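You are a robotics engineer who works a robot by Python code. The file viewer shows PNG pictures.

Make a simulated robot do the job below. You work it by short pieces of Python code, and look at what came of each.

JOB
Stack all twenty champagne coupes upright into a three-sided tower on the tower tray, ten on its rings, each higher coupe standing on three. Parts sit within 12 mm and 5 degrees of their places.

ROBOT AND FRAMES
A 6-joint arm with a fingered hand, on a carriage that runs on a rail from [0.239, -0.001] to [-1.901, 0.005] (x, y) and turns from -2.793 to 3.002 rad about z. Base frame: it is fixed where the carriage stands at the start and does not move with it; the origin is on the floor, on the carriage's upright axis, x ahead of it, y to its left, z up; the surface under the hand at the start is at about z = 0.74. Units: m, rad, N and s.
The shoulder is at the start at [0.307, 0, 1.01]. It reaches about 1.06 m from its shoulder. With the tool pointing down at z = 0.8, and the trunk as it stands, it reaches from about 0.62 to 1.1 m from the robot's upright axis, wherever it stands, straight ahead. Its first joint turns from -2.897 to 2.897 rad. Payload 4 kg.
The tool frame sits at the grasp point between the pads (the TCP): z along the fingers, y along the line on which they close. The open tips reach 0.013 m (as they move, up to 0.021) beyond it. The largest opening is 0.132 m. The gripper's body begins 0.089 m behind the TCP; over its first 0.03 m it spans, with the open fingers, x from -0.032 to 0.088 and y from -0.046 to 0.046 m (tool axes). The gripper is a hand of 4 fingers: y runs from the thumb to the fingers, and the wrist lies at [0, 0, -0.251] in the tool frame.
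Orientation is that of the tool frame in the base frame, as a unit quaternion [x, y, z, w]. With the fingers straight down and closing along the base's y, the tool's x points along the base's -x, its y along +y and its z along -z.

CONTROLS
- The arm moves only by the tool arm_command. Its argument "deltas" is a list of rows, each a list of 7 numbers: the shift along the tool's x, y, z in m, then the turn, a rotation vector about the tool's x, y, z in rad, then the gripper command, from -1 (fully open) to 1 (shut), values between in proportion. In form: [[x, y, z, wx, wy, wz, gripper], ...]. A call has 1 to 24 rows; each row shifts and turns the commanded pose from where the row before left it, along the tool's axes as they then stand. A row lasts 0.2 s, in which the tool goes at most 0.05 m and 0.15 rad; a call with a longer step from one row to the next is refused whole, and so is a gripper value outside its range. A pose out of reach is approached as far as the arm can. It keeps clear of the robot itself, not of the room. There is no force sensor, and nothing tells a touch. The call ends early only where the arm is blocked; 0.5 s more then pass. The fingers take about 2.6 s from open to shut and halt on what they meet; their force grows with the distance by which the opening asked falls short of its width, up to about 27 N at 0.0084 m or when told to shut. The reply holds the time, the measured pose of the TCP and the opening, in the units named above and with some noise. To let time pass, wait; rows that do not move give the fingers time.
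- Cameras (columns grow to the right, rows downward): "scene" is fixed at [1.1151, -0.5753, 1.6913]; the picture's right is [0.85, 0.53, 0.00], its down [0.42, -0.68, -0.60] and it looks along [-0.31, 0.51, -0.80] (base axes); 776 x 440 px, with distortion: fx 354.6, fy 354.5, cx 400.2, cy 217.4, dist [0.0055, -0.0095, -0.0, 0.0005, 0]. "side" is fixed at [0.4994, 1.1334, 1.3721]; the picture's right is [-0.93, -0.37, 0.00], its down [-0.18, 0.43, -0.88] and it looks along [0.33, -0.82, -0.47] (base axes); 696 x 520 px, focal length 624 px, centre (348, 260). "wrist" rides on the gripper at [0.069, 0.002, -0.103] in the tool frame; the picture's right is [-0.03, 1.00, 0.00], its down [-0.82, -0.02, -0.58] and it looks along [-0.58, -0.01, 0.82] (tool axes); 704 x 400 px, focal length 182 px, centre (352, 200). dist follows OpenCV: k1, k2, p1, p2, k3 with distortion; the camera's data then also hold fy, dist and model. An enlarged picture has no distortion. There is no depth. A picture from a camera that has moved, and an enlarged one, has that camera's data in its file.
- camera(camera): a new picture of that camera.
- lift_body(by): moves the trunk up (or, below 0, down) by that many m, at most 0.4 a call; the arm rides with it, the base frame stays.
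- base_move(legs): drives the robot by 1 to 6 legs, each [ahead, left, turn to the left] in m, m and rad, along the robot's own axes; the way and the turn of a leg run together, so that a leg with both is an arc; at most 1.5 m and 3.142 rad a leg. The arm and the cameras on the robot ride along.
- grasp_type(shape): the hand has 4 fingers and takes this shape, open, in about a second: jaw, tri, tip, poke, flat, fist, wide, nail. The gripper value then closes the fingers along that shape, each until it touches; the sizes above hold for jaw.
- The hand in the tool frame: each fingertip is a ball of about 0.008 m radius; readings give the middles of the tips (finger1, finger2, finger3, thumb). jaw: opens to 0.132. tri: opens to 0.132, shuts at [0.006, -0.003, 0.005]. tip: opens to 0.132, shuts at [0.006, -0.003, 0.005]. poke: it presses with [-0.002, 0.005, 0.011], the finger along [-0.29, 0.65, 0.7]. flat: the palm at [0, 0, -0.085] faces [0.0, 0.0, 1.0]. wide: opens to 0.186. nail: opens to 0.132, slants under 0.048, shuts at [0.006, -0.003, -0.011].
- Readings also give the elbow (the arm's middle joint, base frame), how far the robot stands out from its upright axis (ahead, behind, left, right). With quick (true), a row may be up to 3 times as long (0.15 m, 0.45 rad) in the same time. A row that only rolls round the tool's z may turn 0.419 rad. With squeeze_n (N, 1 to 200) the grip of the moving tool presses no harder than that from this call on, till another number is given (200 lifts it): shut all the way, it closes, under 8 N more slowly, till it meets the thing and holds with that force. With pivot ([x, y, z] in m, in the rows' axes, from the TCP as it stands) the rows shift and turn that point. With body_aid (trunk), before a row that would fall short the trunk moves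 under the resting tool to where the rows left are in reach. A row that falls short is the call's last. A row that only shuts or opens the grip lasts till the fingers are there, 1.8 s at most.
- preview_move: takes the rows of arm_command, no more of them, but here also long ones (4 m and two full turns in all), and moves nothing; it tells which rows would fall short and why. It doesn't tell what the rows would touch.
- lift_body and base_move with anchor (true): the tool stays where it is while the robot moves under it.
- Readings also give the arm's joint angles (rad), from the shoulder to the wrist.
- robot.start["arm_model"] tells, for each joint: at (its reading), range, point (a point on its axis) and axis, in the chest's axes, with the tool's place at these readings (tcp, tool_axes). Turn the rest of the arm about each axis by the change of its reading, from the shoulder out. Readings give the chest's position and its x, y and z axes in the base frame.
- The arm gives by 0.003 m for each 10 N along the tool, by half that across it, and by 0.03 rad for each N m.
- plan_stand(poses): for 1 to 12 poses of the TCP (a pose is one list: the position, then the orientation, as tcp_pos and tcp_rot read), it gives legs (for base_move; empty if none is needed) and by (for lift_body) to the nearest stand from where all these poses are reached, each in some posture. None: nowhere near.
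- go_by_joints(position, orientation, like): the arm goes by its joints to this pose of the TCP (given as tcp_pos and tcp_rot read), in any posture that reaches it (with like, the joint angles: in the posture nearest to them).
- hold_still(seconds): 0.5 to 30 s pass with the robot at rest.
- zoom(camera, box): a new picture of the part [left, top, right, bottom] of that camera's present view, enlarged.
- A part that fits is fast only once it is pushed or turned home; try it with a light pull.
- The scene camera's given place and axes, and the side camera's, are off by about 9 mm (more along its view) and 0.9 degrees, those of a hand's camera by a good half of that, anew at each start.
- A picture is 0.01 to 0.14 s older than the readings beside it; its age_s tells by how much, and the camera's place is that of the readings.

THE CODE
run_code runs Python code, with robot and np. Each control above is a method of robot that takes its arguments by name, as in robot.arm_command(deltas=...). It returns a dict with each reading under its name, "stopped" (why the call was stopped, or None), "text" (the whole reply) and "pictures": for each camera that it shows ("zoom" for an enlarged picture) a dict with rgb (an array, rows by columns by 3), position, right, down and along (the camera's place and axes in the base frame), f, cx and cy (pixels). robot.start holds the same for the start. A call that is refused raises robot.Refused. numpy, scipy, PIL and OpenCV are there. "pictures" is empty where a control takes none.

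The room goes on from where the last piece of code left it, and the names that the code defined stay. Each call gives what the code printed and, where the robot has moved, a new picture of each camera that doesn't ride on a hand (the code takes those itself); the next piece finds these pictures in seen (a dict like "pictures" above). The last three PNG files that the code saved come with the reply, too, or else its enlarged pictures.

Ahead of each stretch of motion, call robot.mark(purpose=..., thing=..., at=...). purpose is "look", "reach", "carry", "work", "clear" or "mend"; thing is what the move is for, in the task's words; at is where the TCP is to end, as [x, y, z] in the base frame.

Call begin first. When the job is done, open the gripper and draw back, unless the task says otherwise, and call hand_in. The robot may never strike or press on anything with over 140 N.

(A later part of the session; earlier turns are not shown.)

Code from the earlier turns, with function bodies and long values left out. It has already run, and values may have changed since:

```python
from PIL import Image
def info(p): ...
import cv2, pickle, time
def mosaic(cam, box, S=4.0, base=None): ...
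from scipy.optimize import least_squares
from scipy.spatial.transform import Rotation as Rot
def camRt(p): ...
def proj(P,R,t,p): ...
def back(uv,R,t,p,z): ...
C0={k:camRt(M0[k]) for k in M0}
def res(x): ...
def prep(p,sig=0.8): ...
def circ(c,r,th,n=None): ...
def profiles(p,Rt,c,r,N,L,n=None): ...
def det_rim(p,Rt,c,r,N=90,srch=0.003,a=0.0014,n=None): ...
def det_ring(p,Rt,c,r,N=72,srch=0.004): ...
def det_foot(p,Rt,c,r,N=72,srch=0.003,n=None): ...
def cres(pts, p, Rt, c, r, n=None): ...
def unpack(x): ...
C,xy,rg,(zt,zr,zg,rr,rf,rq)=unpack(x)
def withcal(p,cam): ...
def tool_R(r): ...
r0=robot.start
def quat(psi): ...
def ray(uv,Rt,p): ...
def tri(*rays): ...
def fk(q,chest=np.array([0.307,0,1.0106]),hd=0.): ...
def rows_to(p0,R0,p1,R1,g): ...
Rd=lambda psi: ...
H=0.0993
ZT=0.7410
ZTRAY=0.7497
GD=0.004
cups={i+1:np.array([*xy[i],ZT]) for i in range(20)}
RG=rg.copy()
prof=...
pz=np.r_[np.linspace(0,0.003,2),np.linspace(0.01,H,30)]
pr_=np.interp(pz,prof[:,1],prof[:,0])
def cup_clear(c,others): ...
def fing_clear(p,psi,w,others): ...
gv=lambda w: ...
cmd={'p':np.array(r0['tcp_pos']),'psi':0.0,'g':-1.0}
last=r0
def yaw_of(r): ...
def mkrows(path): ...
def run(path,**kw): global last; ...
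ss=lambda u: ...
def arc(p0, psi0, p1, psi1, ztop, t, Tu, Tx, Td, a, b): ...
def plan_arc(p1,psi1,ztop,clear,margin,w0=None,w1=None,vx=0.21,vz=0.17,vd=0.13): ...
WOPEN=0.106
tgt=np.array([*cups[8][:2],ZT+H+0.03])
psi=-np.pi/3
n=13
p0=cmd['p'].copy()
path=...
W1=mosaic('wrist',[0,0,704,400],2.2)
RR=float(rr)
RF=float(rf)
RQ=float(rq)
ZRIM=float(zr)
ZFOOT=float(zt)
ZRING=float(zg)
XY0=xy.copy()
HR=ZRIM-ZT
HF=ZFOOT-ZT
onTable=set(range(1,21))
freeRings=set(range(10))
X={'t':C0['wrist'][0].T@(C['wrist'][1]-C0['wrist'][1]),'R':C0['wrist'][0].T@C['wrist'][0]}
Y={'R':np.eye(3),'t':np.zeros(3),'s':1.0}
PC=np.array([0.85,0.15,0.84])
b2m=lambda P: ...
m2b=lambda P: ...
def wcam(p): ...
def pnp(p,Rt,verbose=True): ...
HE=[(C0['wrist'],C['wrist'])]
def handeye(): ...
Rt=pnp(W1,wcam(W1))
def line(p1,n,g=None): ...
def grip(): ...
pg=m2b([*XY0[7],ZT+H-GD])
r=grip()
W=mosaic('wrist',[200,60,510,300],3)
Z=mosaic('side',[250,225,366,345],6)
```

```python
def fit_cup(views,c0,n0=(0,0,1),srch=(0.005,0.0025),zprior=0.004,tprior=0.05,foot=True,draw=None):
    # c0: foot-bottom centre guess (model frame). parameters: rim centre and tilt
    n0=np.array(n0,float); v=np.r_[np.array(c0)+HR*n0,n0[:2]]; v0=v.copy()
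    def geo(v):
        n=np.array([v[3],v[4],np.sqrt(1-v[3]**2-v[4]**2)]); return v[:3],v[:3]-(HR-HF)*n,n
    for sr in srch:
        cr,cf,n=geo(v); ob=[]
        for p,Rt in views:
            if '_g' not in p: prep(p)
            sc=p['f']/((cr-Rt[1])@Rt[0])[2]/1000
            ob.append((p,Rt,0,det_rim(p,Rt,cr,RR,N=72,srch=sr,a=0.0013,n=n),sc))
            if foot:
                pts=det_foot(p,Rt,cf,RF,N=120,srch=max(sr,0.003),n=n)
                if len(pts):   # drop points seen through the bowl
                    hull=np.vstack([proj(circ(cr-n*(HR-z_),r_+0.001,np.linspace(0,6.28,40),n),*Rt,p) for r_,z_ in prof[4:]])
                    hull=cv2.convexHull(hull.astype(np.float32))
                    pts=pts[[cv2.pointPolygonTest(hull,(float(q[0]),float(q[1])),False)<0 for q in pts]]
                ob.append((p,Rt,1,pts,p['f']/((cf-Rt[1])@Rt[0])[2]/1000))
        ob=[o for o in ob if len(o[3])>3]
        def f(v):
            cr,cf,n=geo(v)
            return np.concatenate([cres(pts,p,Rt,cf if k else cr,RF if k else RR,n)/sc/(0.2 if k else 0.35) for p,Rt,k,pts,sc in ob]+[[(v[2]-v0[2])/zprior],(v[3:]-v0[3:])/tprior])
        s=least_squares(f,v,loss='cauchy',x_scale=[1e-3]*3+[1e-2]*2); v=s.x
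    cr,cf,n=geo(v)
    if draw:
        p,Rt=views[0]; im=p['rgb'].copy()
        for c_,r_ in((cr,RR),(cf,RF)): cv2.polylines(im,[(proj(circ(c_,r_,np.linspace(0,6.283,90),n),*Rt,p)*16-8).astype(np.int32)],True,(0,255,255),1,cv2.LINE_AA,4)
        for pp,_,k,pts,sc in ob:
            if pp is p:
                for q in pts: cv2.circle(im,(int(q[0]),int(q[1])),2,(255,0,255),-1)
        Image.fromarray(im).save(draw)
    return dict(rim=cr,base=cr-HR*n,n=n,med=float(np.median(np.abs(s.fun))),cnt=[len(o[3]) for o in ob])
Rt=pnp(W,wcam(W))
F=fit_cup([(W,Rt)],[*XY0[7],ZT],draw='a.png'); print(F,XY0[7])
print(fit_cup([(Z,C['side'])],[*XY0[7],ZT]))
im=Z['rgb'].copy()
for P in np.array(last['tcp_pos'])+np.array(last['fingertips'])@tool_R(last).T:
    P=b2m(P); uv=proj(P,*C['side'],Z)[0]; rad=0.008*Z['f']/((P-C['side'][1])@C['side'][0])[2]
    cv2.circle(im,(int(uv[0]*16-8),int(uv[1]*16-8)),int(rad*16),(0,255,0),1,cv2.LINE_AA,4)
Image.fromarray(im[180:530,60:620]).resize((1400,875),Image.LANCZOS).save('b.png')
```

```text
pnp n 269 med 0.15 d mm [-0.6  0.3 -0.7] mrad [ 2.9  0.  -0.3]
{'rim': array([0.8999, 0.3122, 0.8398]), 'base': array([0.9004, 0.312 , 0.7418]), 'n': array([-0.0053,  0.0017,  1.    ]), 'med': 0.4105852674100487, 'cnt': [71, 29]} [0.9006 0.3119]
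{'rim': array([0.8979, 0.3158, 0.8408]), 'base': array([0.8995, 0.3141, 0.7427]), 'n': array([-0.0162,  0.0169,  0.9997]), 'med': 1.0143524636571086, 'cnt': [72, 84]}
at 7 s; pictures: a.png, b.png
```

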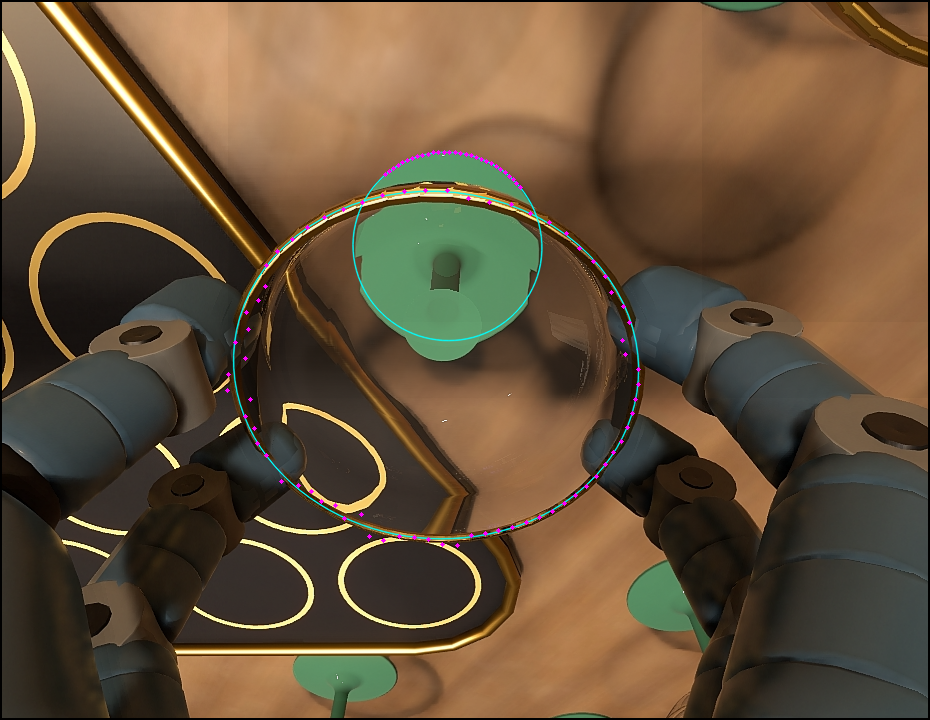

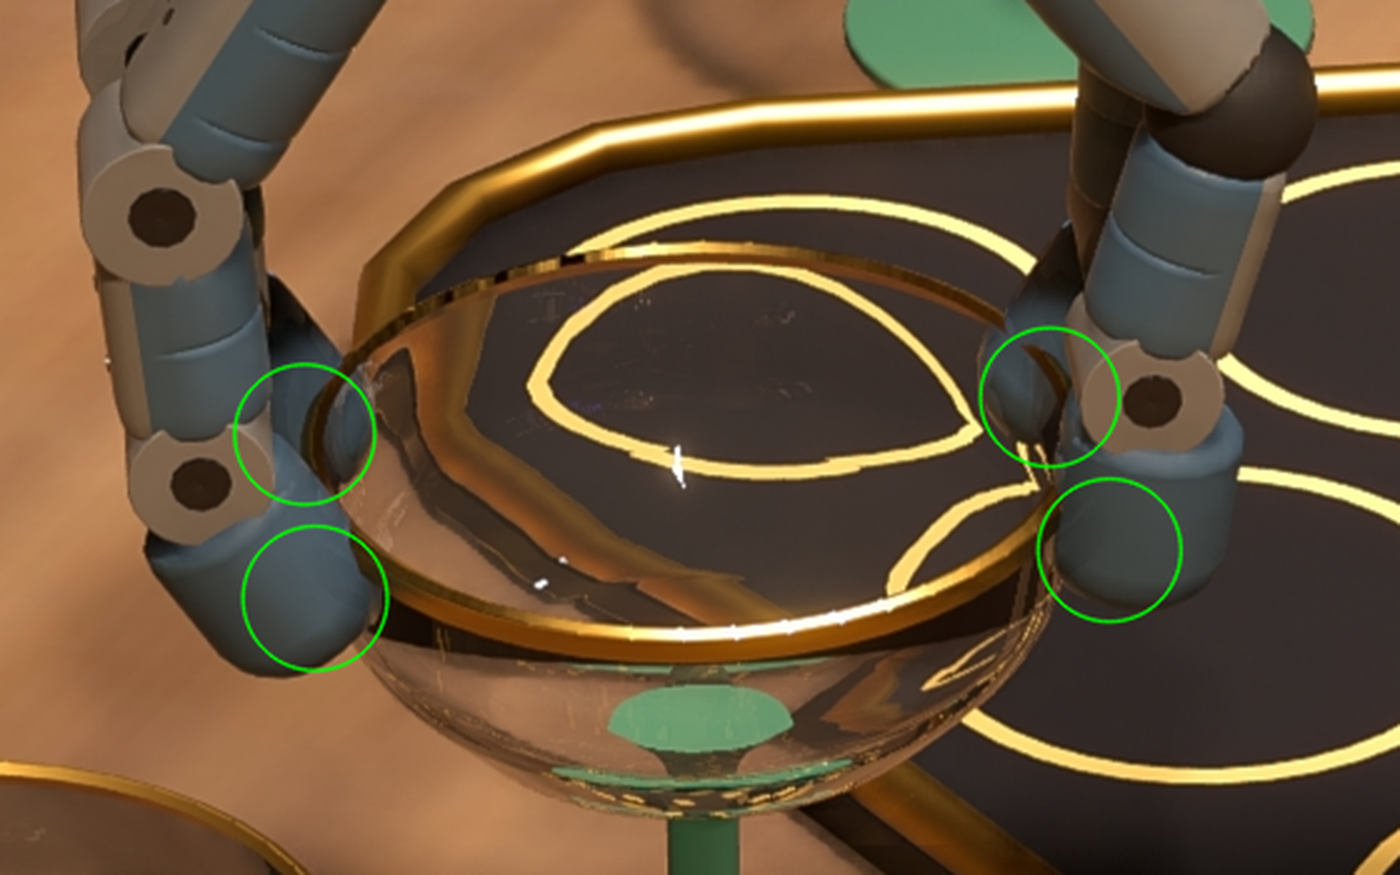

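```python
from scipy.optimize import minimize
pairs=[(i,j) for i in range(10) for j in range(i) if np.linalg.norm(RG[i]-RG[j])<0.1]
def opt(fingers,ang0,gap=0.0022,marg=0.0015,sp=8,rest=(1,2,3,4,5,7)):
    def un(v): return RG+v[:20].reshape(10,2)*1e-3,v[20],v[21]
    def cons(v):
        P,a,m=un(v); ey=np.array([np.cos(a),np.sin(a)]); ex=np.array([ey[1],-ey[0]])
        o=[(np.linalg.norm(P[i]-P[j])-0.088-gap)*1e3 for i,j in pairs]
        o+=list(m*m-np.sum(v[:20].reshape(10,2)**2,1))
        for fx,fy in fingers:
            q=P[sp]+ex*fx+ey*fy
            o+=[(np.linalg.norm(q-P[j])-0.0545-marg)*1e3 for j in rest]
        return np.array(o)
    s=minimize(lambda v:v[21]+0.004*np.sum(v[:20]**2),np.r_[np.zeros(20),ang0,10],constraints={'type':'ineq','fun':cons},method='SLSQP',options=dict(maxiter=500))
    print('max',round(s.x[21],1),'axis',round(np.degrees(s.x[20]),1),s.success,np.round(s.x[:20].reshape(10,2),1).tolist()); return s.x
for yy in (0.053,0.056):
    for a in (90,75,60):
        v=opt([(sx*0.018,sy*yy) for sx in(1,-1) for sy in(1,-1)],np.radians(a))
v=opt([(0,0.058),(0,-0.058)],np.radians(60))
```

```text
max 7.7 axis 89.9 True [[-1.8, 1.0], [-0.5, -0.3], [-2.2, 1.4], [-0.5, 0.3], [0.0, 0.0], [0.5, 7.6], [-1.6, -0.9], [-2.1, -1.4], [0.5, -7.6], [0.0, 0.0]]
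max 7.7 axis 89.9 True [[-1.8, 1.0], [-0.5, -0.3], [-2.2, 1.4], [-0.5, 0.3], [0.0, 0.0], [0.5, 7.6], [-1.6, -0.9], [-2.1, -1.4], [0.5, -7.6], [0.0, 0.0]]
max 7.7 axis 89.9 True [[-1.8, 1.0], [-0.5, -0.3], [-2.2, 1.4], [-0.5, 0.3], [0.0, -0.0], [0.5, 7.6], [-1.6, -0.9], [-2.1, -1.5], [0.5, -7.6], [-0.0, -0.0]]
max 9.2 axis 89.9 True [[-2.2, 1.3], [-0.7, -0.3], [-2.5, 1.7], [-0.7, 0.3], [0.0, 0.0], [0.7, 9.1], [-2.0, -1.2], [-2.5, -1.7], [0.7, -9.1], [0.0, 0.0]]
max 9.2 axis 89.9 True [[-2.2, 1.3], [-0.7, -0.3], [-2.5, 1.7], [-0.7, 0.3], [0.0, 0.0], [0.7, 9.1], [-2.0, -1.2], [-2.5, -1.7], [0.7, -9.1], [0.0, 0.0]]
max 9.2 axis 89.9 True [[-2.2, 1.3], [-0.7, -0.3], [-2.5, 1.7], [-0.7, 0.3], [0.0, 0.0], [0.7, 9.1], [-2.0, -1.2], [-2.5, -1.7], [0.7, -9.1], [0.0, -0.0]]
max 3.2 axis 59.9 True [[-1.6, 0.9], [-0.4, 0.3], [-1.8, 1.5], [-2.4, 0.9], [0.0, 0.0], [-1.8, 2.7], [-1.6, -1.0], [-3.2, 0.4], [2.8, -1.6], [0.8, 0.5]]
at 7 s; pictures: none, as the robot has not moved
```

```python
OFF={4:(0,0),2:(-2.0,2.6),1:(-1.8,0.6),3:(-2.2,-0.2),7:(-2.2,-2.2),0:(-2.8,2.2),6:(-3.0,-2.2)}
slot={f'R{i}':np.array([*(RG[i]+np.array(OFF.get(i,(0,0)))*1e-3),ZTRAY]) for i in range(10)}
for i,j in pairs: print(i,j,round(np.linalg.norm(slot[f'R{i}']-slot[f'R{j}'])*1e3-88,1),end=' | ')
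print()
def in_tool(F_,p):
    # rim centre and axis of the held coupe in the tool frame, by hand-eye
    Rc,tc=p['_Rt']; q=Rc.T@(F_['rim']-tc)/Y['s']; nn=Rc.T@F_['n']
    return TC[0]@X['R']@q+TC[1]+TC[0]@X['t'], TC[0]@X['R']@nn
Rn,tn=C0['wrist']; TC=(Rd(0).T@Rn,Rd(0).T@(tn-np.array(r0['tcp_pos'])))
W['_Rt']=Rt; print('in hand',in_tool(F,W))
held=None
def take(i):
    global held
    held=i; onTable.discard(i); cups.pop(i)
def obst(): return {k:m2b(v) for k,v in cups.items()}
HB=(H-GD)/Y['s']
def carry(name,psi,ztop,hover=0.015,out=(0,0),margin=0.014,fw=0.082):
    O=obst()
    def clear(p,ps,w): return min(cup_clear(p-[0,0,HB],O),fing_clear(p,ps,fw,O),key=lambda a:a[0])
    p1=m2b(slot[name])+[out[0],out[1],HB+hover]
    path=plan_arc(p1,psi,ztop,clear,margin)
    print('carry rows',len(path),'clear',[int(1e3*min(0.099,clear(p,ps,0)[0])) for p,ps,g in path])
    return path
def look(name=None,box=(110,0,600,330),S=2.2,draw='a.png',add=True):
    Wm=mosaic('wrist',list(box),S); Rt0=wcam(Wm)
    Rt=pnp(Wm,Rt0); Wm['_Rt']=Rt
    if add: HE.append((camRt(Wm),Rt))
    F_=fit_cup([(Wm,Rt)],b2m(cmd['p']-[0,0,HB]),draw=draw)
    t_,n_=in_tool(F_,Wm)
    print('held: rim',F_['rim'],'base',F_['base'],'tilt deg',np.round(np.degrees(F_['n'][:2]),1),'in tool mm',np.round(t_*1e3,1),F_['cnt'],round(F_['med'],2))
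    if name: print('to slot: rim',np.round((slot[name]+[0,0,HR]-F_['rim'])*1e3,1),'base',np.round((slot[name]-F_['base'])*1e3,1))
    return Wm,F_
take(8)
path=carry('R4',cmd['psi'],cmd['p'][2]+0.05)
robot.mark(purpose='carry',thing='champagne coupe',at=[float(v) for v in m2b(slot['R4'])+[0,0,HB]])
r=run(path); print(r['fingertips'])
Wm,F=look('R4'); handeye()
```

```text
1 0 4.3 | 2 0 3.2 | 2 1 3.6 | 3 1 3.5 | 4 1 4.6 | 4 2 5.4 | 4 3 4.8 | 5 2 5.8 | 5 4 2.8 | 6 3 4.7 | 7 3 3.7 | 7 4 4.9 | 7 6 3.6 | 8 4 2.7 | 8 5 2.7 | 8 7 5.8 | 9 5 2.7 | 9 8 2.8 | 
in hand (array([ 0.0013, -0.0027, -0.0037]), array([ 0.0034, -0.0083, -1.    ]))
carry rows 11 clear [39, 47, 66, 99, 99, 99, 99, 99, 99, 99, 99]
t=9.0 n=11 tcp=[0.8107, 0.147, 0.8585] err_mm=[ 0.6  0.7 -1.6] rot_mrad=[-2.  4. -0.] w=0.0731 stop=None
[[0.0186, 0.0431, 0.0045], [-0.0183, 0.0428, 0.005], [-0.0179, -0.043, 0.006], [0.0178, -0.0458, 0.0054]]
pnp n 465 med 0.17 d mm [ 1.1 -1.3  0.3] mrad [ 0.3 -0.7 -0.4]
code12:5: RuntimeWarning: invalid value encountered in sqrt
  n=np.array([v[3],v[4],np.sqrt(1-v[3]**2-v[4]**2)]); return v[:3],v[:3]-(HR-HF)*n,n
held: rim [0.8088 0.1462 0.8636] base [0.8095 0.146  0.7655] tilt deg [-0.4  0.2] in tool mm [ 1.5 -2.6 -3.8] [71, 29] 0.33
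to slot: rim [  1.    0.2 -15.8] base [  0.3   0.5 -15.8]
X [ 3.6903  2.5223  2.1242  2.002  -3.8433 -2.266 ] Y [-0.61    0.0488 -0.0364 -0.4935 -1.2575  3.7538 -2.7846] rms mm [0.2012 0.2969 0.2379] mrad [0.1969 0.6774 0.1871]
at 9 s; pictures: scene, side, a.png
```

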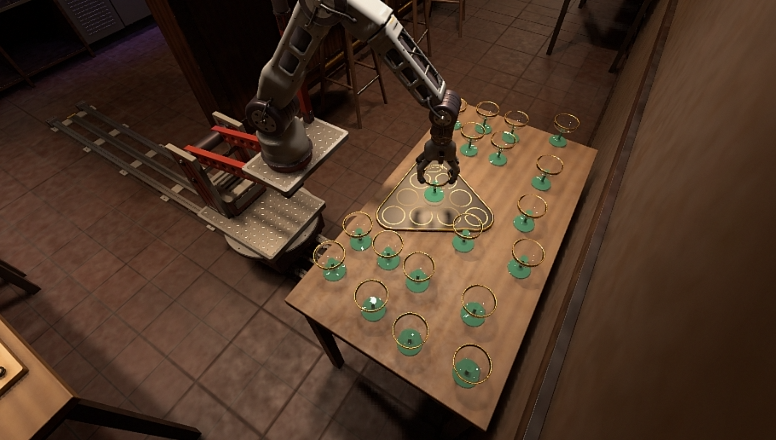

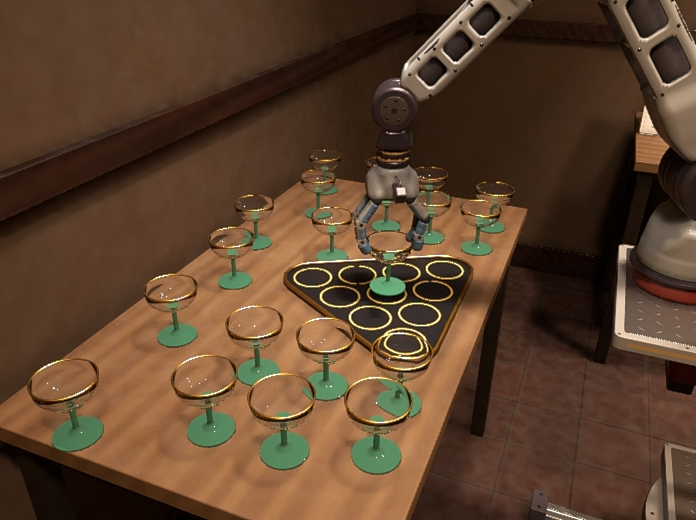

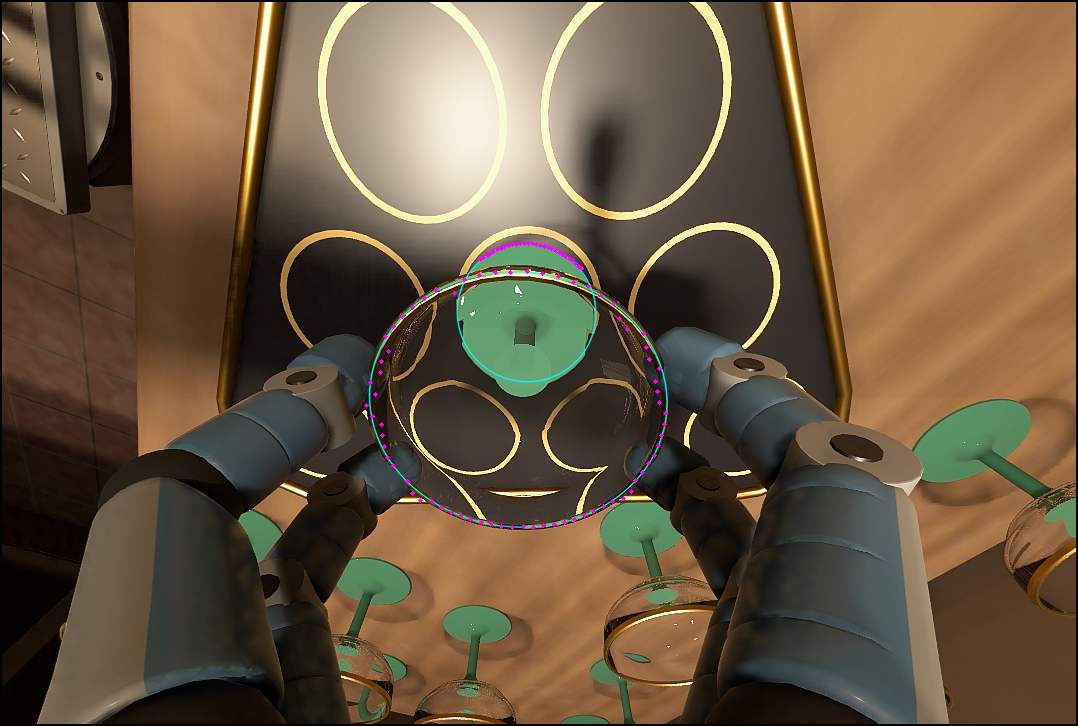

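```python
ZB=0.0008
def setdown(name,F_,press=0.0003,n=4,wb=0.5):
    d=wb*(slot[name]-F_['base'])+(1-wb)*(slot[name]+[0,0,HR]-F_['rim']); d[2]+=ZB-press
    assert np.linalg.norm(d[:2])<0.012 and -0.04<d[2]<0, d
    p0=cmd['p'].copy()
    path=[(p0+np.r_[d[:2]*ss(k/(n-0.5)),d[2]*ss(k/n)],cmd['psi'],cmd['g']) for k in range(1,n+1)]
    return run(path)
def release(name,w=0.092):
    global held
    robot.mark(purpose='clear',thing='champagne coupe',at=[float(v) for v in cmd['p']])
    r=run([(cmd['p'].copy(),cmd['psi'],gv(w))]); cups[name]=slot[name].copy(); held=None
    if name[0]=='R': freeRings.discard(int(name[1:]))
    return r
HC=[(np.array(r0['tcp_pos']),0.0,tool_R(r0),C['wrist']),(tgt.copy(),-np.pi/3,Rot.from_quat([0.5,0.866,-0.002,-0.001]).as_matrix(),HE[1][1]),(pg.copy(),-np.pi/3,tool_R(last),W['_Rt']),(cmd['p'].copy(),cmd['psi'],tool_R(last),Wm['_Rt'])]
r=setdown('R4',F); r=release('R4'); print(r['fingertips'])
Wm,F=look('R4')
HC.append((cmd['p'].copy(),cmd['psi'],tool_R(last),Wm['_Rt']))
Z=mosaic('side',[335,200,451,320],6); Image.fromarray(Z['rgb']).save('b.png')
for p_,ps,R_,(Rm,tm) in HC: print(np.round(R_.T@(tm-p_)*1e3,1),np.round(Rot.from_matrix(TC[0].T@R_.T@Rm).as_rotvec()*1e3,1))
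```

```text
t=10.2 n=4 tcp=[0.8117, 0.1457, 0.8445] err_mm=[ 1.  -1.  -0.3] rot_mrad=[-2.  4. -0.] w=0.0731 stop=None
t=11.7 n=1 tcp=[0.8103, 0.1456, 0.8458] err_mm=[-0.4 -1.1  1. ] rot_mrad=[-2.  4. -0.] w=0.0924 stop=None
[[0.0183, 0.0544, 0.0052], [-0.0178, 0.0541, 0.0057], [-0.0174, -0.0541, 0.0061], [0.0185, -0.0542, 0.0051]]
pnp n 403 med 0.17 d mm [-0.2  0.2 -0.5] mrad [ 0.   0.2 -1.3]
held: rim [0.8092 0.1469 0.8478] base [0.8094 0.1464 0.7498] tilt deg [-0.1  0.3] in tool mm [ 0.7 -1.7 -3.3] [72, 20] 0.52
to slot: rim [ 0.6 -0.4 -0.1] base [ 0.4  0.1 -0.1]
[  66.1    3.  -101.5] [ 0.5 -1.2 -5.5]
[  65.1    4.5 -102.5] [ 0.3 -0.2 -5.9]
[  65.3    4.7 -102.6] [ 1.  -0.5 -6.8]
[  65.3    4.6 -102.3] [-0.1 -0.2 -6.8]
[  65.4    4.1 -102.5] [-0.1 -0.3 -6.7]
at 12 s; pictures: scene, side, a.png, b.png
```

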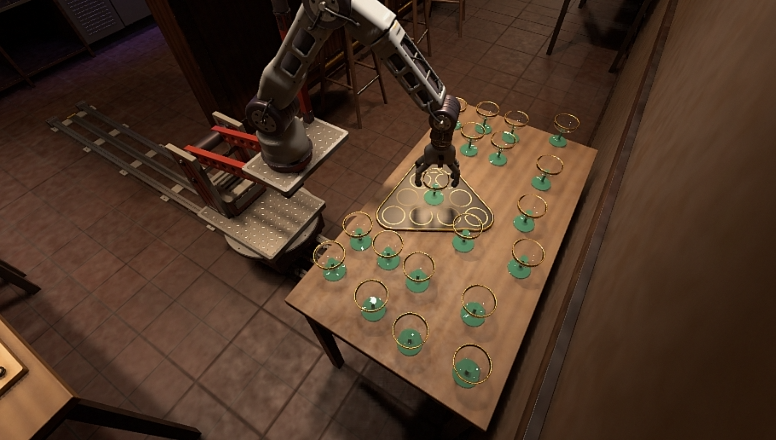

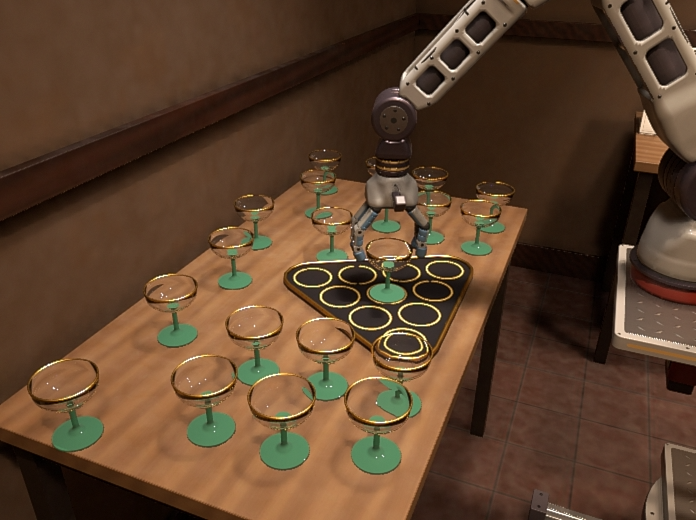

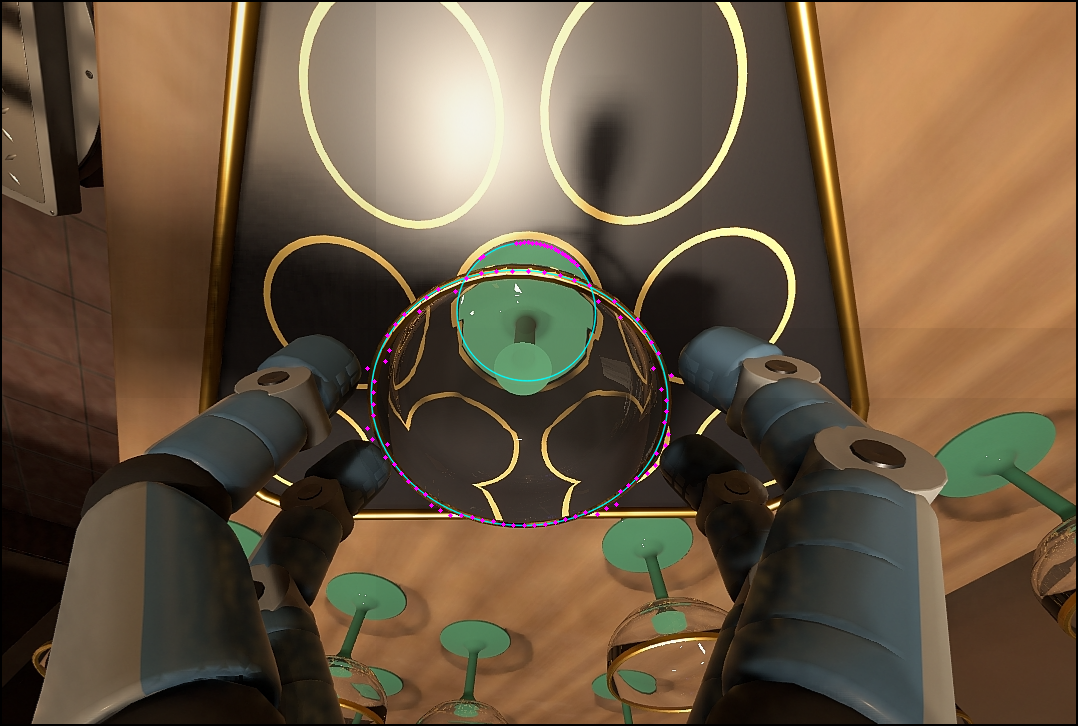

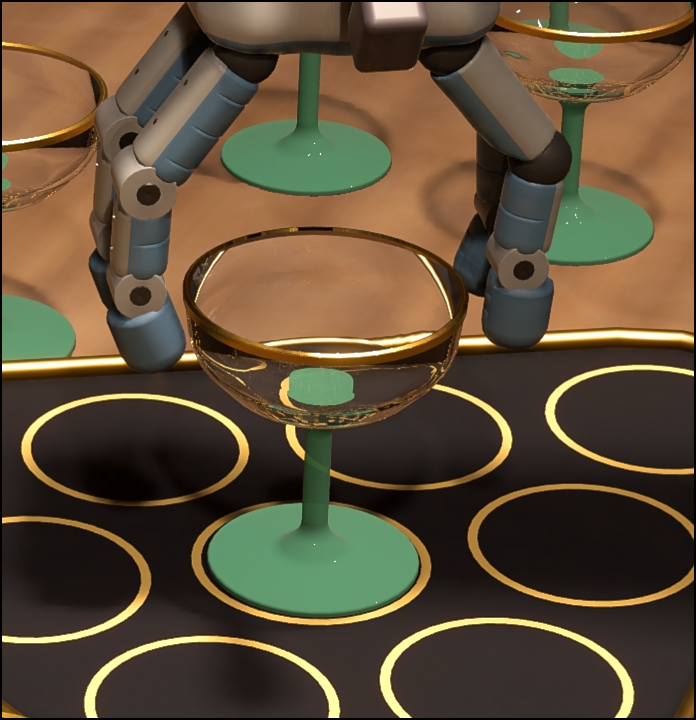

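```python
XC={'t':np.array([0.0655,0.004,-0.1023]),'R':TC[0].copy()}
def handeye():
    def setp(v):
        XC.update(t=np.array([0.069,0.002,-0.103])+v[:3],R=TC[0]@Rot.from_rotvec(v[3:6]).as_matrix()); Y.update(t=v[6:9],R=Rot.from_rotvec(v[9:12]).as_matrix(),s=1+v[12])
    def f(v):
        setp(v); o=[]
        for p_,ps,R_,(Rm,tm) in HC:
            o+=[(b2m(p_+R_@XC['t'])-tm)/0.0004,Rot.from_matrix(Rm.T@Y['R']@R_@XC['R']).as_rotvec()/0.0015]
        o+=[v[:3]/0.004,v[3:6]/0.008,v[6:9]/np.array([0.003,0.003,0.0005]),v[9:12]/0.003,[v[12]/0.005]]
        return np.concatenate(o)
    s=least_squares(f,np.zeros(13),loss='soft_l1',f_scale=2); setp(s.x)
    e=s.fun[:6*len(HC)].reshape(-1,6)
    print('cam',np.round(XC['t']*1e3,1),'Y',np.round(s.x[6:]*1e3,1),'rms mm',np.round(np.sqrt((e[:,:3]**2).mean(0))*0.4,2),'last',np.round(e[-1,:3]*0.4,1))
handeye()
def wcam(p=None):
    R_=tool_R(last); return Y['R']@R_@XC['R'], b2m(cmd['p']+R_@XC['t'])
def in_tool(F_,p):
    Rc,tc=p['_Rt']; return XC['R']@Rc.T@(F_['rim']-tc)/Y['s']+XC['t'], XC['R']@Rc.T@F_['n']
def fing_clear(p,psi,w,others):
    R=Rd(psi); best=(9,None)
    P=np.array([p+R@np.array([sx*0.018,sy*(w/2+0.0105),z]) for sx in(1,-1) for sy in(1,-1) for z in(0.003,-0.005,-0.02,-0.04,-0.06)])
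    for k,o in others.items():
        d=np.hypot(*(P[:,:2]-o[:2]).T)
        if d.min()>0.12: continue
        m=np.hypot(np.clip(d[:,None]-pr_[None,:],0,None),P[:,2:3]-o[2]-pz[None,:]).min()-0.0105
        if m<best[0]: best=(m,k)
    return best
def look(name=None,box=(110,0,600,330),S=2.2,draw='a.png',add=True,c0=None):
    Wm=mosaic('wrist',list(box),S); Rt=pnp(Wm,wcam()); Wm['_Rt']=Rt
    if add: HC.append((cmd['p'].copy(),cmd['psi'],tool_R(last),Rt))
    F_=fit_cup([(Wm,Rt)],b2m(cmd['p']-[0,0,HB]) if c0 is None else c0,draw=draw)
    t_,n_=in_tool(F_,Wm)
    print('coupe: base',F_['base'],'tilt deg',np.round(np.degrees(F_['n'][:2]),1),'in tool mm',np.round(t_*1e3,1),F_['cnt'],round(F_['med'],2))
    if name: print('to slot: rim',np.round((slot[name]+[0,0,HR]-F_['rim'])*1e3,1),'base',np.round((slot[name]-F_['base'])*1e3,1))
    return Wm,F_
WO=0.094
def reach_path(i,psi,zmin=0.0,w=WO):
    O=obst(); p1=m2b(cups[i]+[0,0,H-GD]); w0=0.066*(1-cmd['g'])
    a,b=cmd['p'][:2],p1[:2]
    def seg(o):
        u=np.clip((o[:2]-a)@(b-a)/((b-a)@(b-a)),0,1); return np.linalg.norm(a+u*(b-a)-o[:2])
    ztop=max(zmin,max(o[2]+H for o in O.values() if seg(o)<0.13)+0.042)
    path=plan_arc(p1,psi,ztop,lambda p,ps,w_:fing_clear(p,ps,w_,O),0.016,w0,w,vd=0.12)
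    print('reach rows',len(path),'clear',[int(1e3*min(0.099,fing_clear(p,ps,0.066*(1-g),O)[0])) for p,ps,g in path])
    return path
def pick_clear(i):
    O={k:v for k,v in obst().items() if k!=i}
    return {d:int(1e3*min(0.099,fing_clear(m2b(cups[i]+[0,0,H-GD]),np.radians(d),WO,O)[0])) for d in range(-150,1,15)}
def runl(path):
    while len(path)>24:
        k=len(path)//2; run(path[:k]); path=path[k:]
    return run(path)
def fetch(i,deg,zmin=0.0):
    path=reach_path(i,np.radians(deg),zmin)
    robot.mark(purpose='reach',thing='champagne coupe',at=[float(v) for v in path[-1][0]])
    return runl(path)
for i in [11,6,5,1,13,14,15,16,17]: print(i,pick_clear(i))
r=fetch(11,-60)
Wm,F=look(); handeye()
```

```text
cam [  67.1    4.4 -102.6] Y [ 0.9 -1.5 -0.  -0.2 -1.  -0.7 -1.2] rms mm [0.22 0.15 0.21] last [ 0.4  0.2 -0.1]
11 {-150: 99, -135: 99, -120: 99, -105: 99, -90: 99, -75: 99, -60: 99, -45: 99, -30: 99, -15: 99, 0: 99}
6 {-150: 32, -135: 17, -120: 5, -105: 0, -90: 2, -75: 0, -60: 0, -45: 8, -30: 20, -15: 31, 0: 35}
5 {-150: -1, -135: 8, -120: 6, -105: 2, -90: 6, -75: 2, -60: 4, -45: 11, -30: 0, -15: -3, 0: 0}
1 {-150: -1, -135: 8, -120: 21, -105: 14, -90: 9, -75: 12, -60: 10, -45: 10, -30: 0, -15: -3, 0: 0}
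13 {-150: 15, -135: 6, -120: -1, -105: -1, -90: 0, -75: -2, -60: 3, -45: 15, -30: 13, -15: 12, 0: 14}
14 {-150: 16, -135: 4, -120: -1, -105: -1, -90: 0, -75: -2, -60: 3, -45: 15, -30: 30, -15: 45, 0: 46}
15 {-150: 15, -135: 26, -120: 40, -105: 55, -90: 57, -75: 49, -60: 33, -45: 21, -30: 13, -15: 12, 0: 15}
16 {-150: 16, -135: 4, -120: -1, -105: 0, -90: 0, -75: 0, -60: 6, -45: 19, -30: 34, -15: 37, 0: 37}
17 {-150: 34, -135: 24, -120: 19, -105: 22, -90: 20, -75: 20, -60: 28, -45: 36, -30: 38, -15: 37, 0: 37}
reach rows 11 clear [3, 18, 28, 28, 33, 37, 37, 30, 15, 5, 5]
t=14.2 n=11 tcp=[0.973, 0.0378, 0.8364] err_mm=[0.2 0.5 0.2] rot_mrad=[-2.  4. -0.] w=0.0936 stop=None
pnp n 336 med 0.18 d mm [0.9 2.  0.3] mrad [-0.1 -0.2 -0.5]
coupe: base [0.9733 0.036  0.7416] tilt deg [-0.2  0.1] in tool mm [-0.8 -2.  -3. ] [72, 33] 0.24
cam [  66.9    5.1 -102.8] Y [ 0.8 -1.1 -0.  -0.3 -0.8  2.3 -2.9] rms mm [0.46 0.53 0.12] last [-0.3 -1.2 -0.2]
at 14 s; pictures: scene, side, a.png
```

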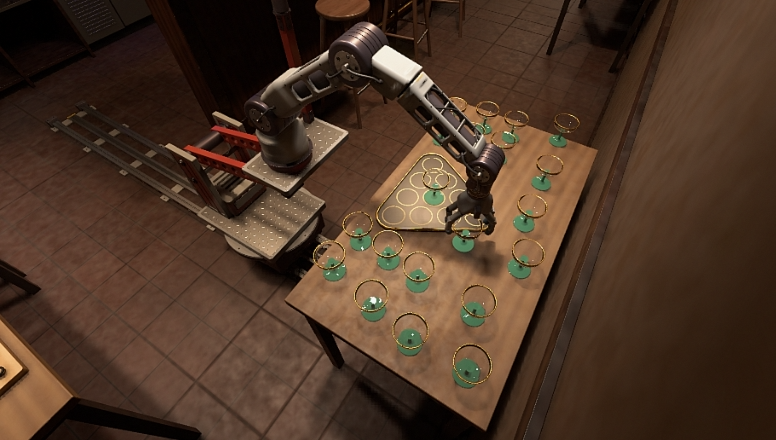

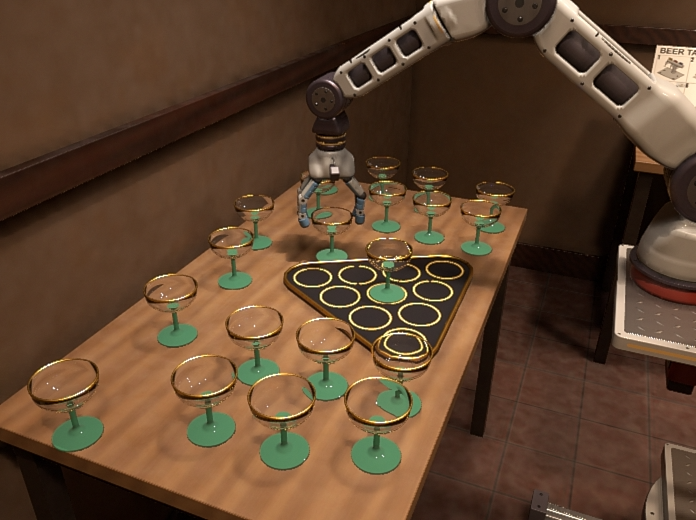

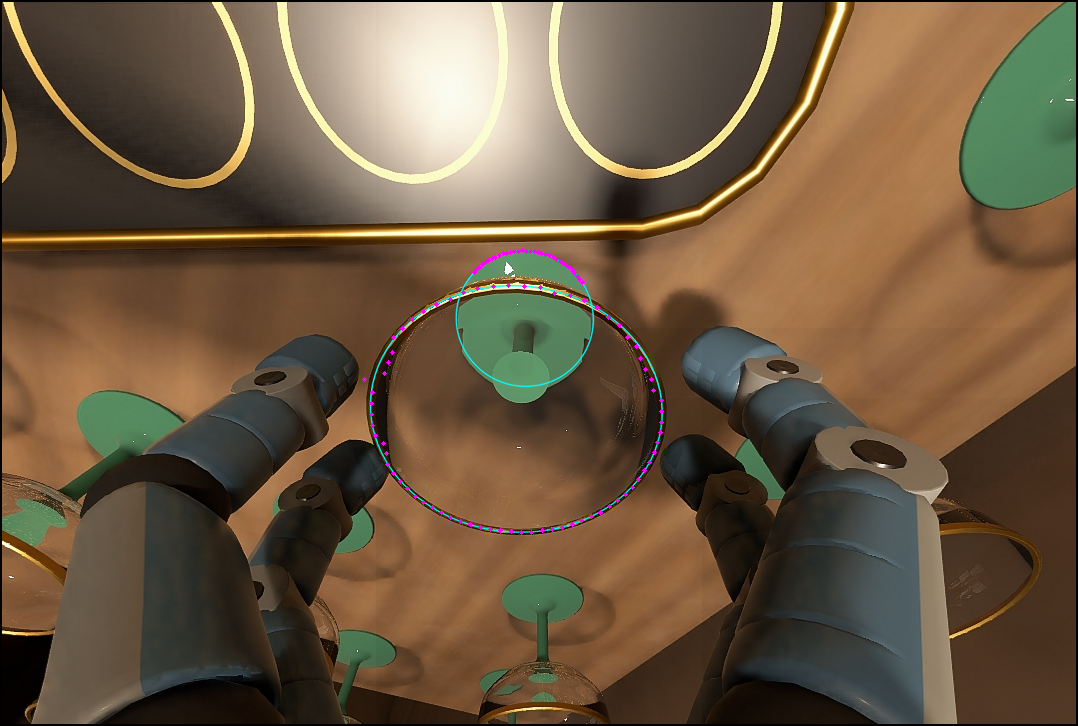

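```python
def bring(i,name,deg,lift=None,hover=0.018,out=(0,0),**kw):
    r=grip(); print(r['fingertips']); assert 0.066<r['width']<0.085
    take(i)
    ztop=cmd['p'][2]+lift if lift else None
    if ztop is None:
        O=obst(); a,b=cmd['p'][:2],m2b(slot[name])[:2]
        def seg(o):
            u=np.clip((o[:2]-a)@(b-a)/((b-a)@(b-a)),0,1); return np.linalg.norm(a+u*(b-a)-o[:2])
        ztop=max([o[2]+H for o in O.values() if seg(o)<0.105]+[slot[name][2]+0.012])+0.026+HB
    path=carry(name,np.radians(deg),ztop,hover,out,**kw)
    robot.mark(purpose='carry',thing='champagne coupe',at=[float(v) for v in m2b(slot[name])+[0,0,HB]])
    return runl(path)
r=bring(11,'R7',-60,lift=0.05,out=(0,-0.004))
Wm,F=look('R7'); handeye()
```

```text
t=15.9 n=1 tcp=[0.9729, 0.0378, 0.8363] err_mm=[0.1 0.5 0.1] rot_mrad=[-2.  4. -0.] w=0.0725 stop=None
[[0.0175, 0.0426, 0.0055], [-0.0179, 0.0419, 0.005], [-0.0178, -0.0455, 0.0049], [0.019, -0.0443, 0.0049]]
carry rows 10 clear [99, 99, 99, 71, 45, 27, 19, 15, 12, 10]
t=18.2 n=10 tcp=[0.8074, 0.0512, 0.8618] err_mm=[ 1.2  0.6 -1.3] rot_mrad=[-2.  4. -0.] w=0.0716 stop=None
pnp n 544 med 0.16 d mm [-0.8  1.  -0.2] mrad [-0.4  1.3 -0.2]
coupe: base [0.8061 0.0487 0.7687] tilt deg [-0.3  0.2] in tool mm [-0.8 -1.9 -3.9] [72, 34] 0.38
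to slot: rim [  1.9   4.5 -19. ] base [  1.3   4.9 -19. ]
cam [  67.3    5.  -102.9] Y [ 0.8 -1.2 -0.  -0.2 -0.8  0.9 -3.5] rms mm [0.48 0.57 0.1 ] last [ 0.5 -0.6  0.1]
at 18 s; pictures: scene, side, a.png
```

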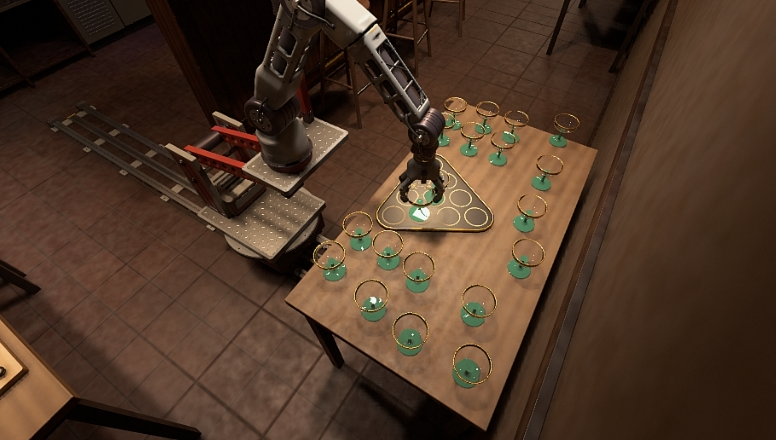

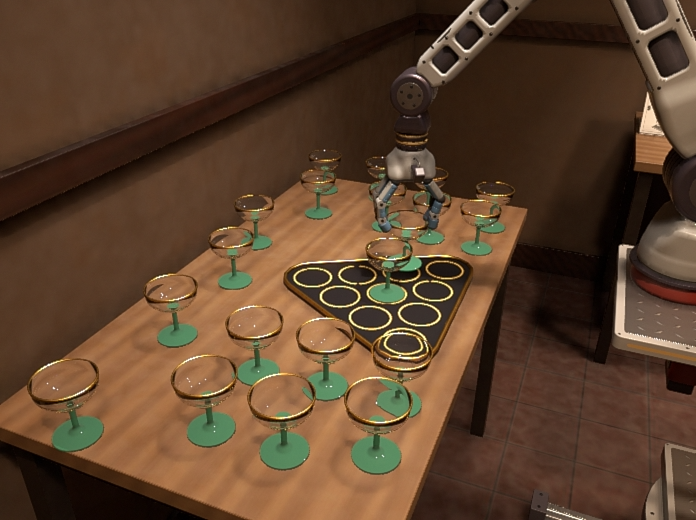

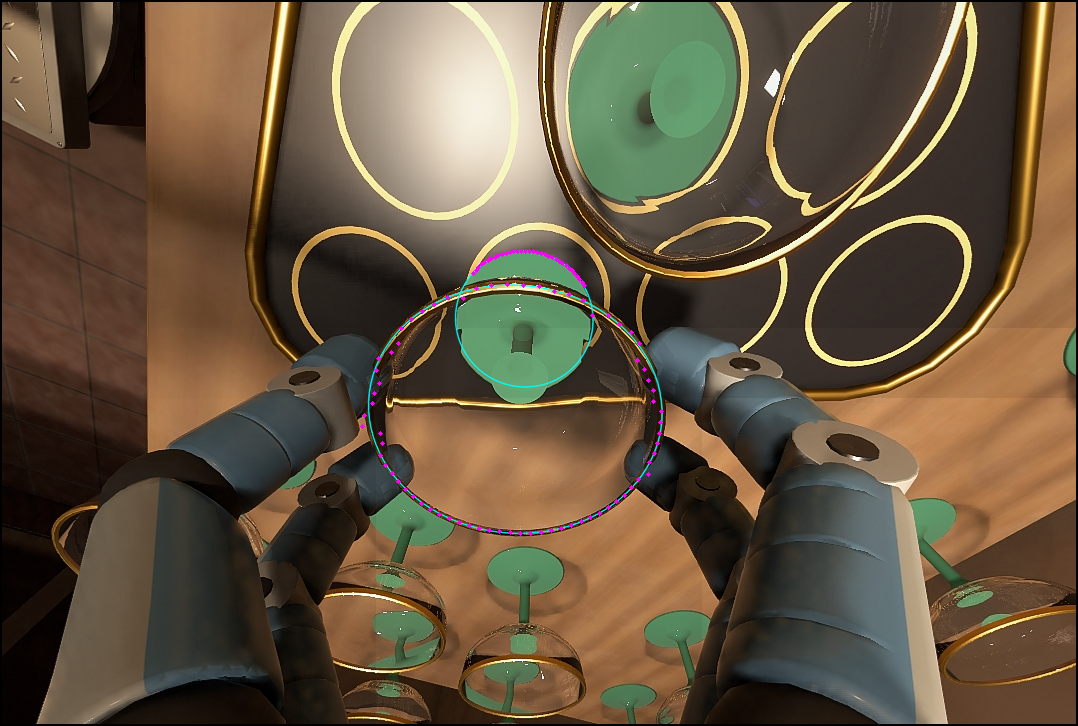

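```python
WO=0.096
def place(name,F_,w=0.094,check=True):
    setdown(name,F_); release(name,w)
    if check:
        Wm,F2=look(name,draw='b.png'); cups[name][:2]=(0.6*F2['base']+0.4*F2['rim'])[:2]
        assert np.linalg.norm((cups[name]-slot[name])[:2])<0.004 and np.linalg.norm(F2['n'][:2])<0.03
place('R7',F)
r=fetch(14,0)
Wm,F=look(); handeye()
```

```text
t=19.3 n=4 tcp=[0.8078, 0.0554, 0.846] err_mm=[-0.   0.1  1.4] rot_mrad=[-2.  4. -0.] w=0.0716 stop=None
t=20.9 n=1 tcp=[0.8078, 0.0554, 0.846] err_mm=[-0.   0.1  1.4] rot_mrad=[-2.  4. -0.] w=0.0922 stop=None
pnp n 436 med 0.18 d mm [-0.8  0.3 -0.2] mrad [-0.4  0.9 -0. ]
coupe: base [0.8074 0.0531 0.7494] tilt deg [-0.4  0.2] in tool mm [-0.4 -1.9 -3. ] [72, 25] 0.33
to slot: rim [0.7 0.2 0.3] base [-0.   0.5  0.3]
reach rows 16 clear [4, 19, 30, 28, 28, 28, 28, 28, 34, 37, 37, 37, 30, 14, 5, 5]
t=24.5 n=16 tcp=[0.8038, -0.138, 0.8363] err_mm=[-0.4  0.7  0. ] rot_mrad=[ 6.  0. -4.] w=0.0922 stop=None
pnp n 424 med 0.26 d mm [-0.1  0.4  0.2] mrad [ 0.7 -1.7  1.2]
coupe: base [ 0.8054 -0.1392  0.7416] tilt deg [-0.3  0.1] in tool mm [ 0.3 -0.3 -3.3] [72, 32] 0.33
cam [  67.3    4.9 -103. ] Y [ 0.6 -1.1  0.  -0.3 -0.8  0.6 -3.9] rms mm [0.5  0.5  0.11] last [-0.1 -0.1 -0.1]
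at 24 s; pictures: scene, side, b.png, a.png
```

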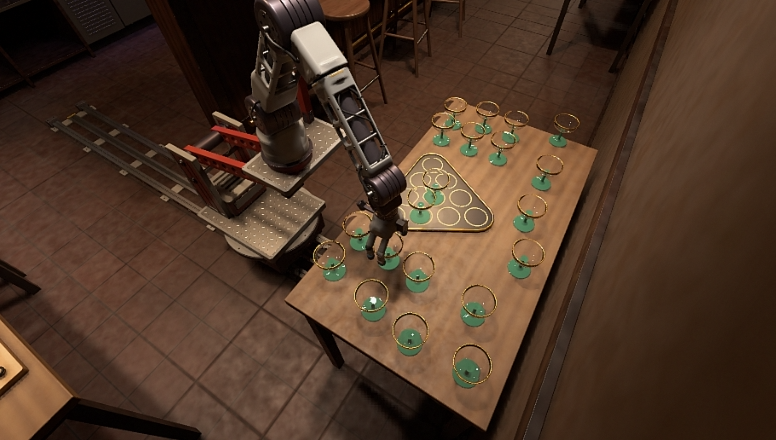

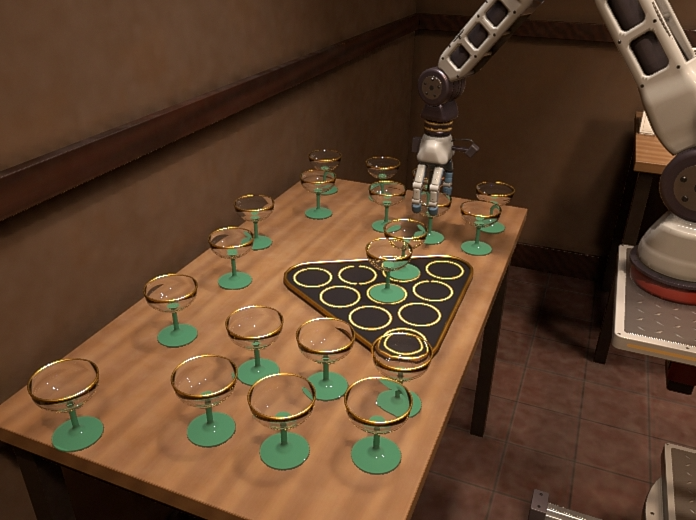

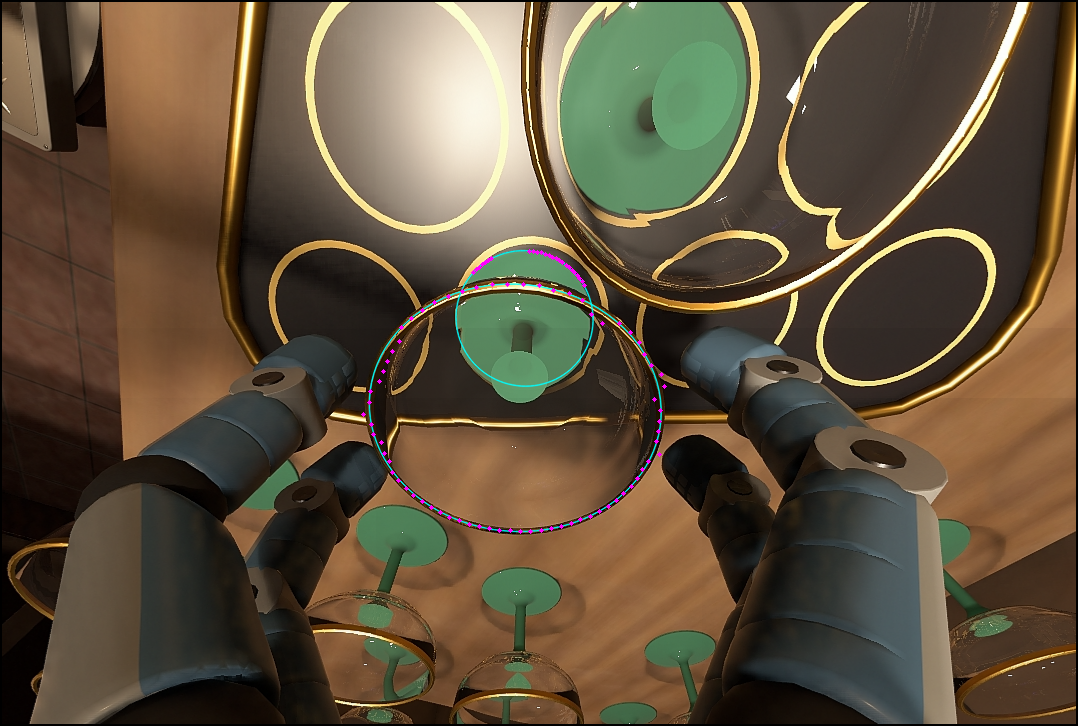

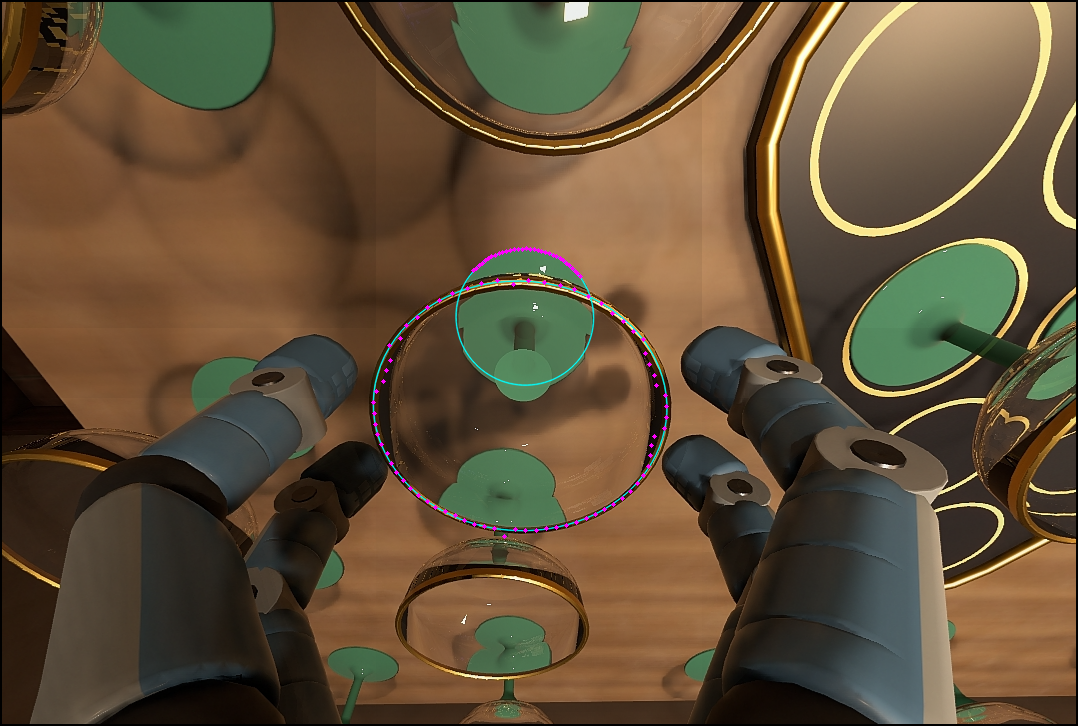

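```python
def reach_path(i,psi,zmin=0.0,w=None):
    O=obst(); p1=m2b(cups[i]+[0,0,H-GD]); w0=0.066*(1-cmd['g']); w=w0 if w is None else w
    a,b=cmd['p'][:2],p1[:2]
    def seg(o):
        u=np.clip((o[:2]-a)@(b-a)/((b-a)@(b-a)),0,1); return np.linalg.norm(a+u*(b-a)-o[:2])
    ztop=max(zmin,max(o[2]+H for o in O.values() if seg(o)<0.13)+0.042)
    path=plan_arc(p1,psi,ztop,lambda p,ps,w_:fing_clear(p,ps,w_,O),0.016,w0,w,vd=0.12)
    print('reach rows',len(path),'clear',[int(1e3*min(0.099,fing_clear(p,ps,0.066*(1-g),O)[0])) for p,ps,g in path])
    return path
def place(name,F_,w=0.096,check=True):
    setdown(name,F_); release(name,w)
    if check:
        Wm,F2=look(name,draw=None); cups[name][:2]=(0.6*F2['base']+0.4*F2['rim'])[:2]
        assert np.linalg.norm((cups[name]-slot[name])[:2])<0.004 and np.linalg.norm(F2['n'][:2])<0.03
r=bring(14,'R3',0,out=(-0.004,0))
Wm,F=look('R3'); handeye()
```

```text
t=26.0 n=1 tcp=[0.804, -0.138, 0.8366] err_mm=[-0.2  0.7  0.3] rot_mrad=[ 6. -2. -4.] w=0.073 stop=None
[[0.0177, 0.0437, 0.0048], [-0.0178, 0.0455, 0.0052], [-0.0181, -0.0427, 0.0047], [0.0184, -0.0451, 0.0049]]
carry rows 16 clear [24, 28, 38, 26, 31, 38, 26, 26, 26, 22, 16, 18, 25, 18, 11, 9]
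t=29.6 n=16 tcp=[0.7241, 0.1022, 0.8626] err_mm=[ 0.4  0.2 -0.5] rot_mrad=[-2.  4.  4.] w=0.0721 stop=None
pnp n 470 med 0.16 d mm [ 0.3 -0.5 -0.8] mrad [ 0.1 -1.5  2.8]
coupe: base [0.7253 0.0995 0.7671] tilt deg [-0.2  0.5] in tool mm [ 0.1 -0.  -3. ] [72, 31] 0.54
to slot: rim [  3.9   0.6 -17.4] base [  3.6   1.5 -17.4]
cam [  67.4    4.7 -102.9] Y [ 0.9 -1.   0.  -0.3 -1.1  0.5 -3.9] rms mm [0.48 0.5  0.24] last [-0.2  0.3  0.6]
at 30 s; pictures: scene, side, a.png
```

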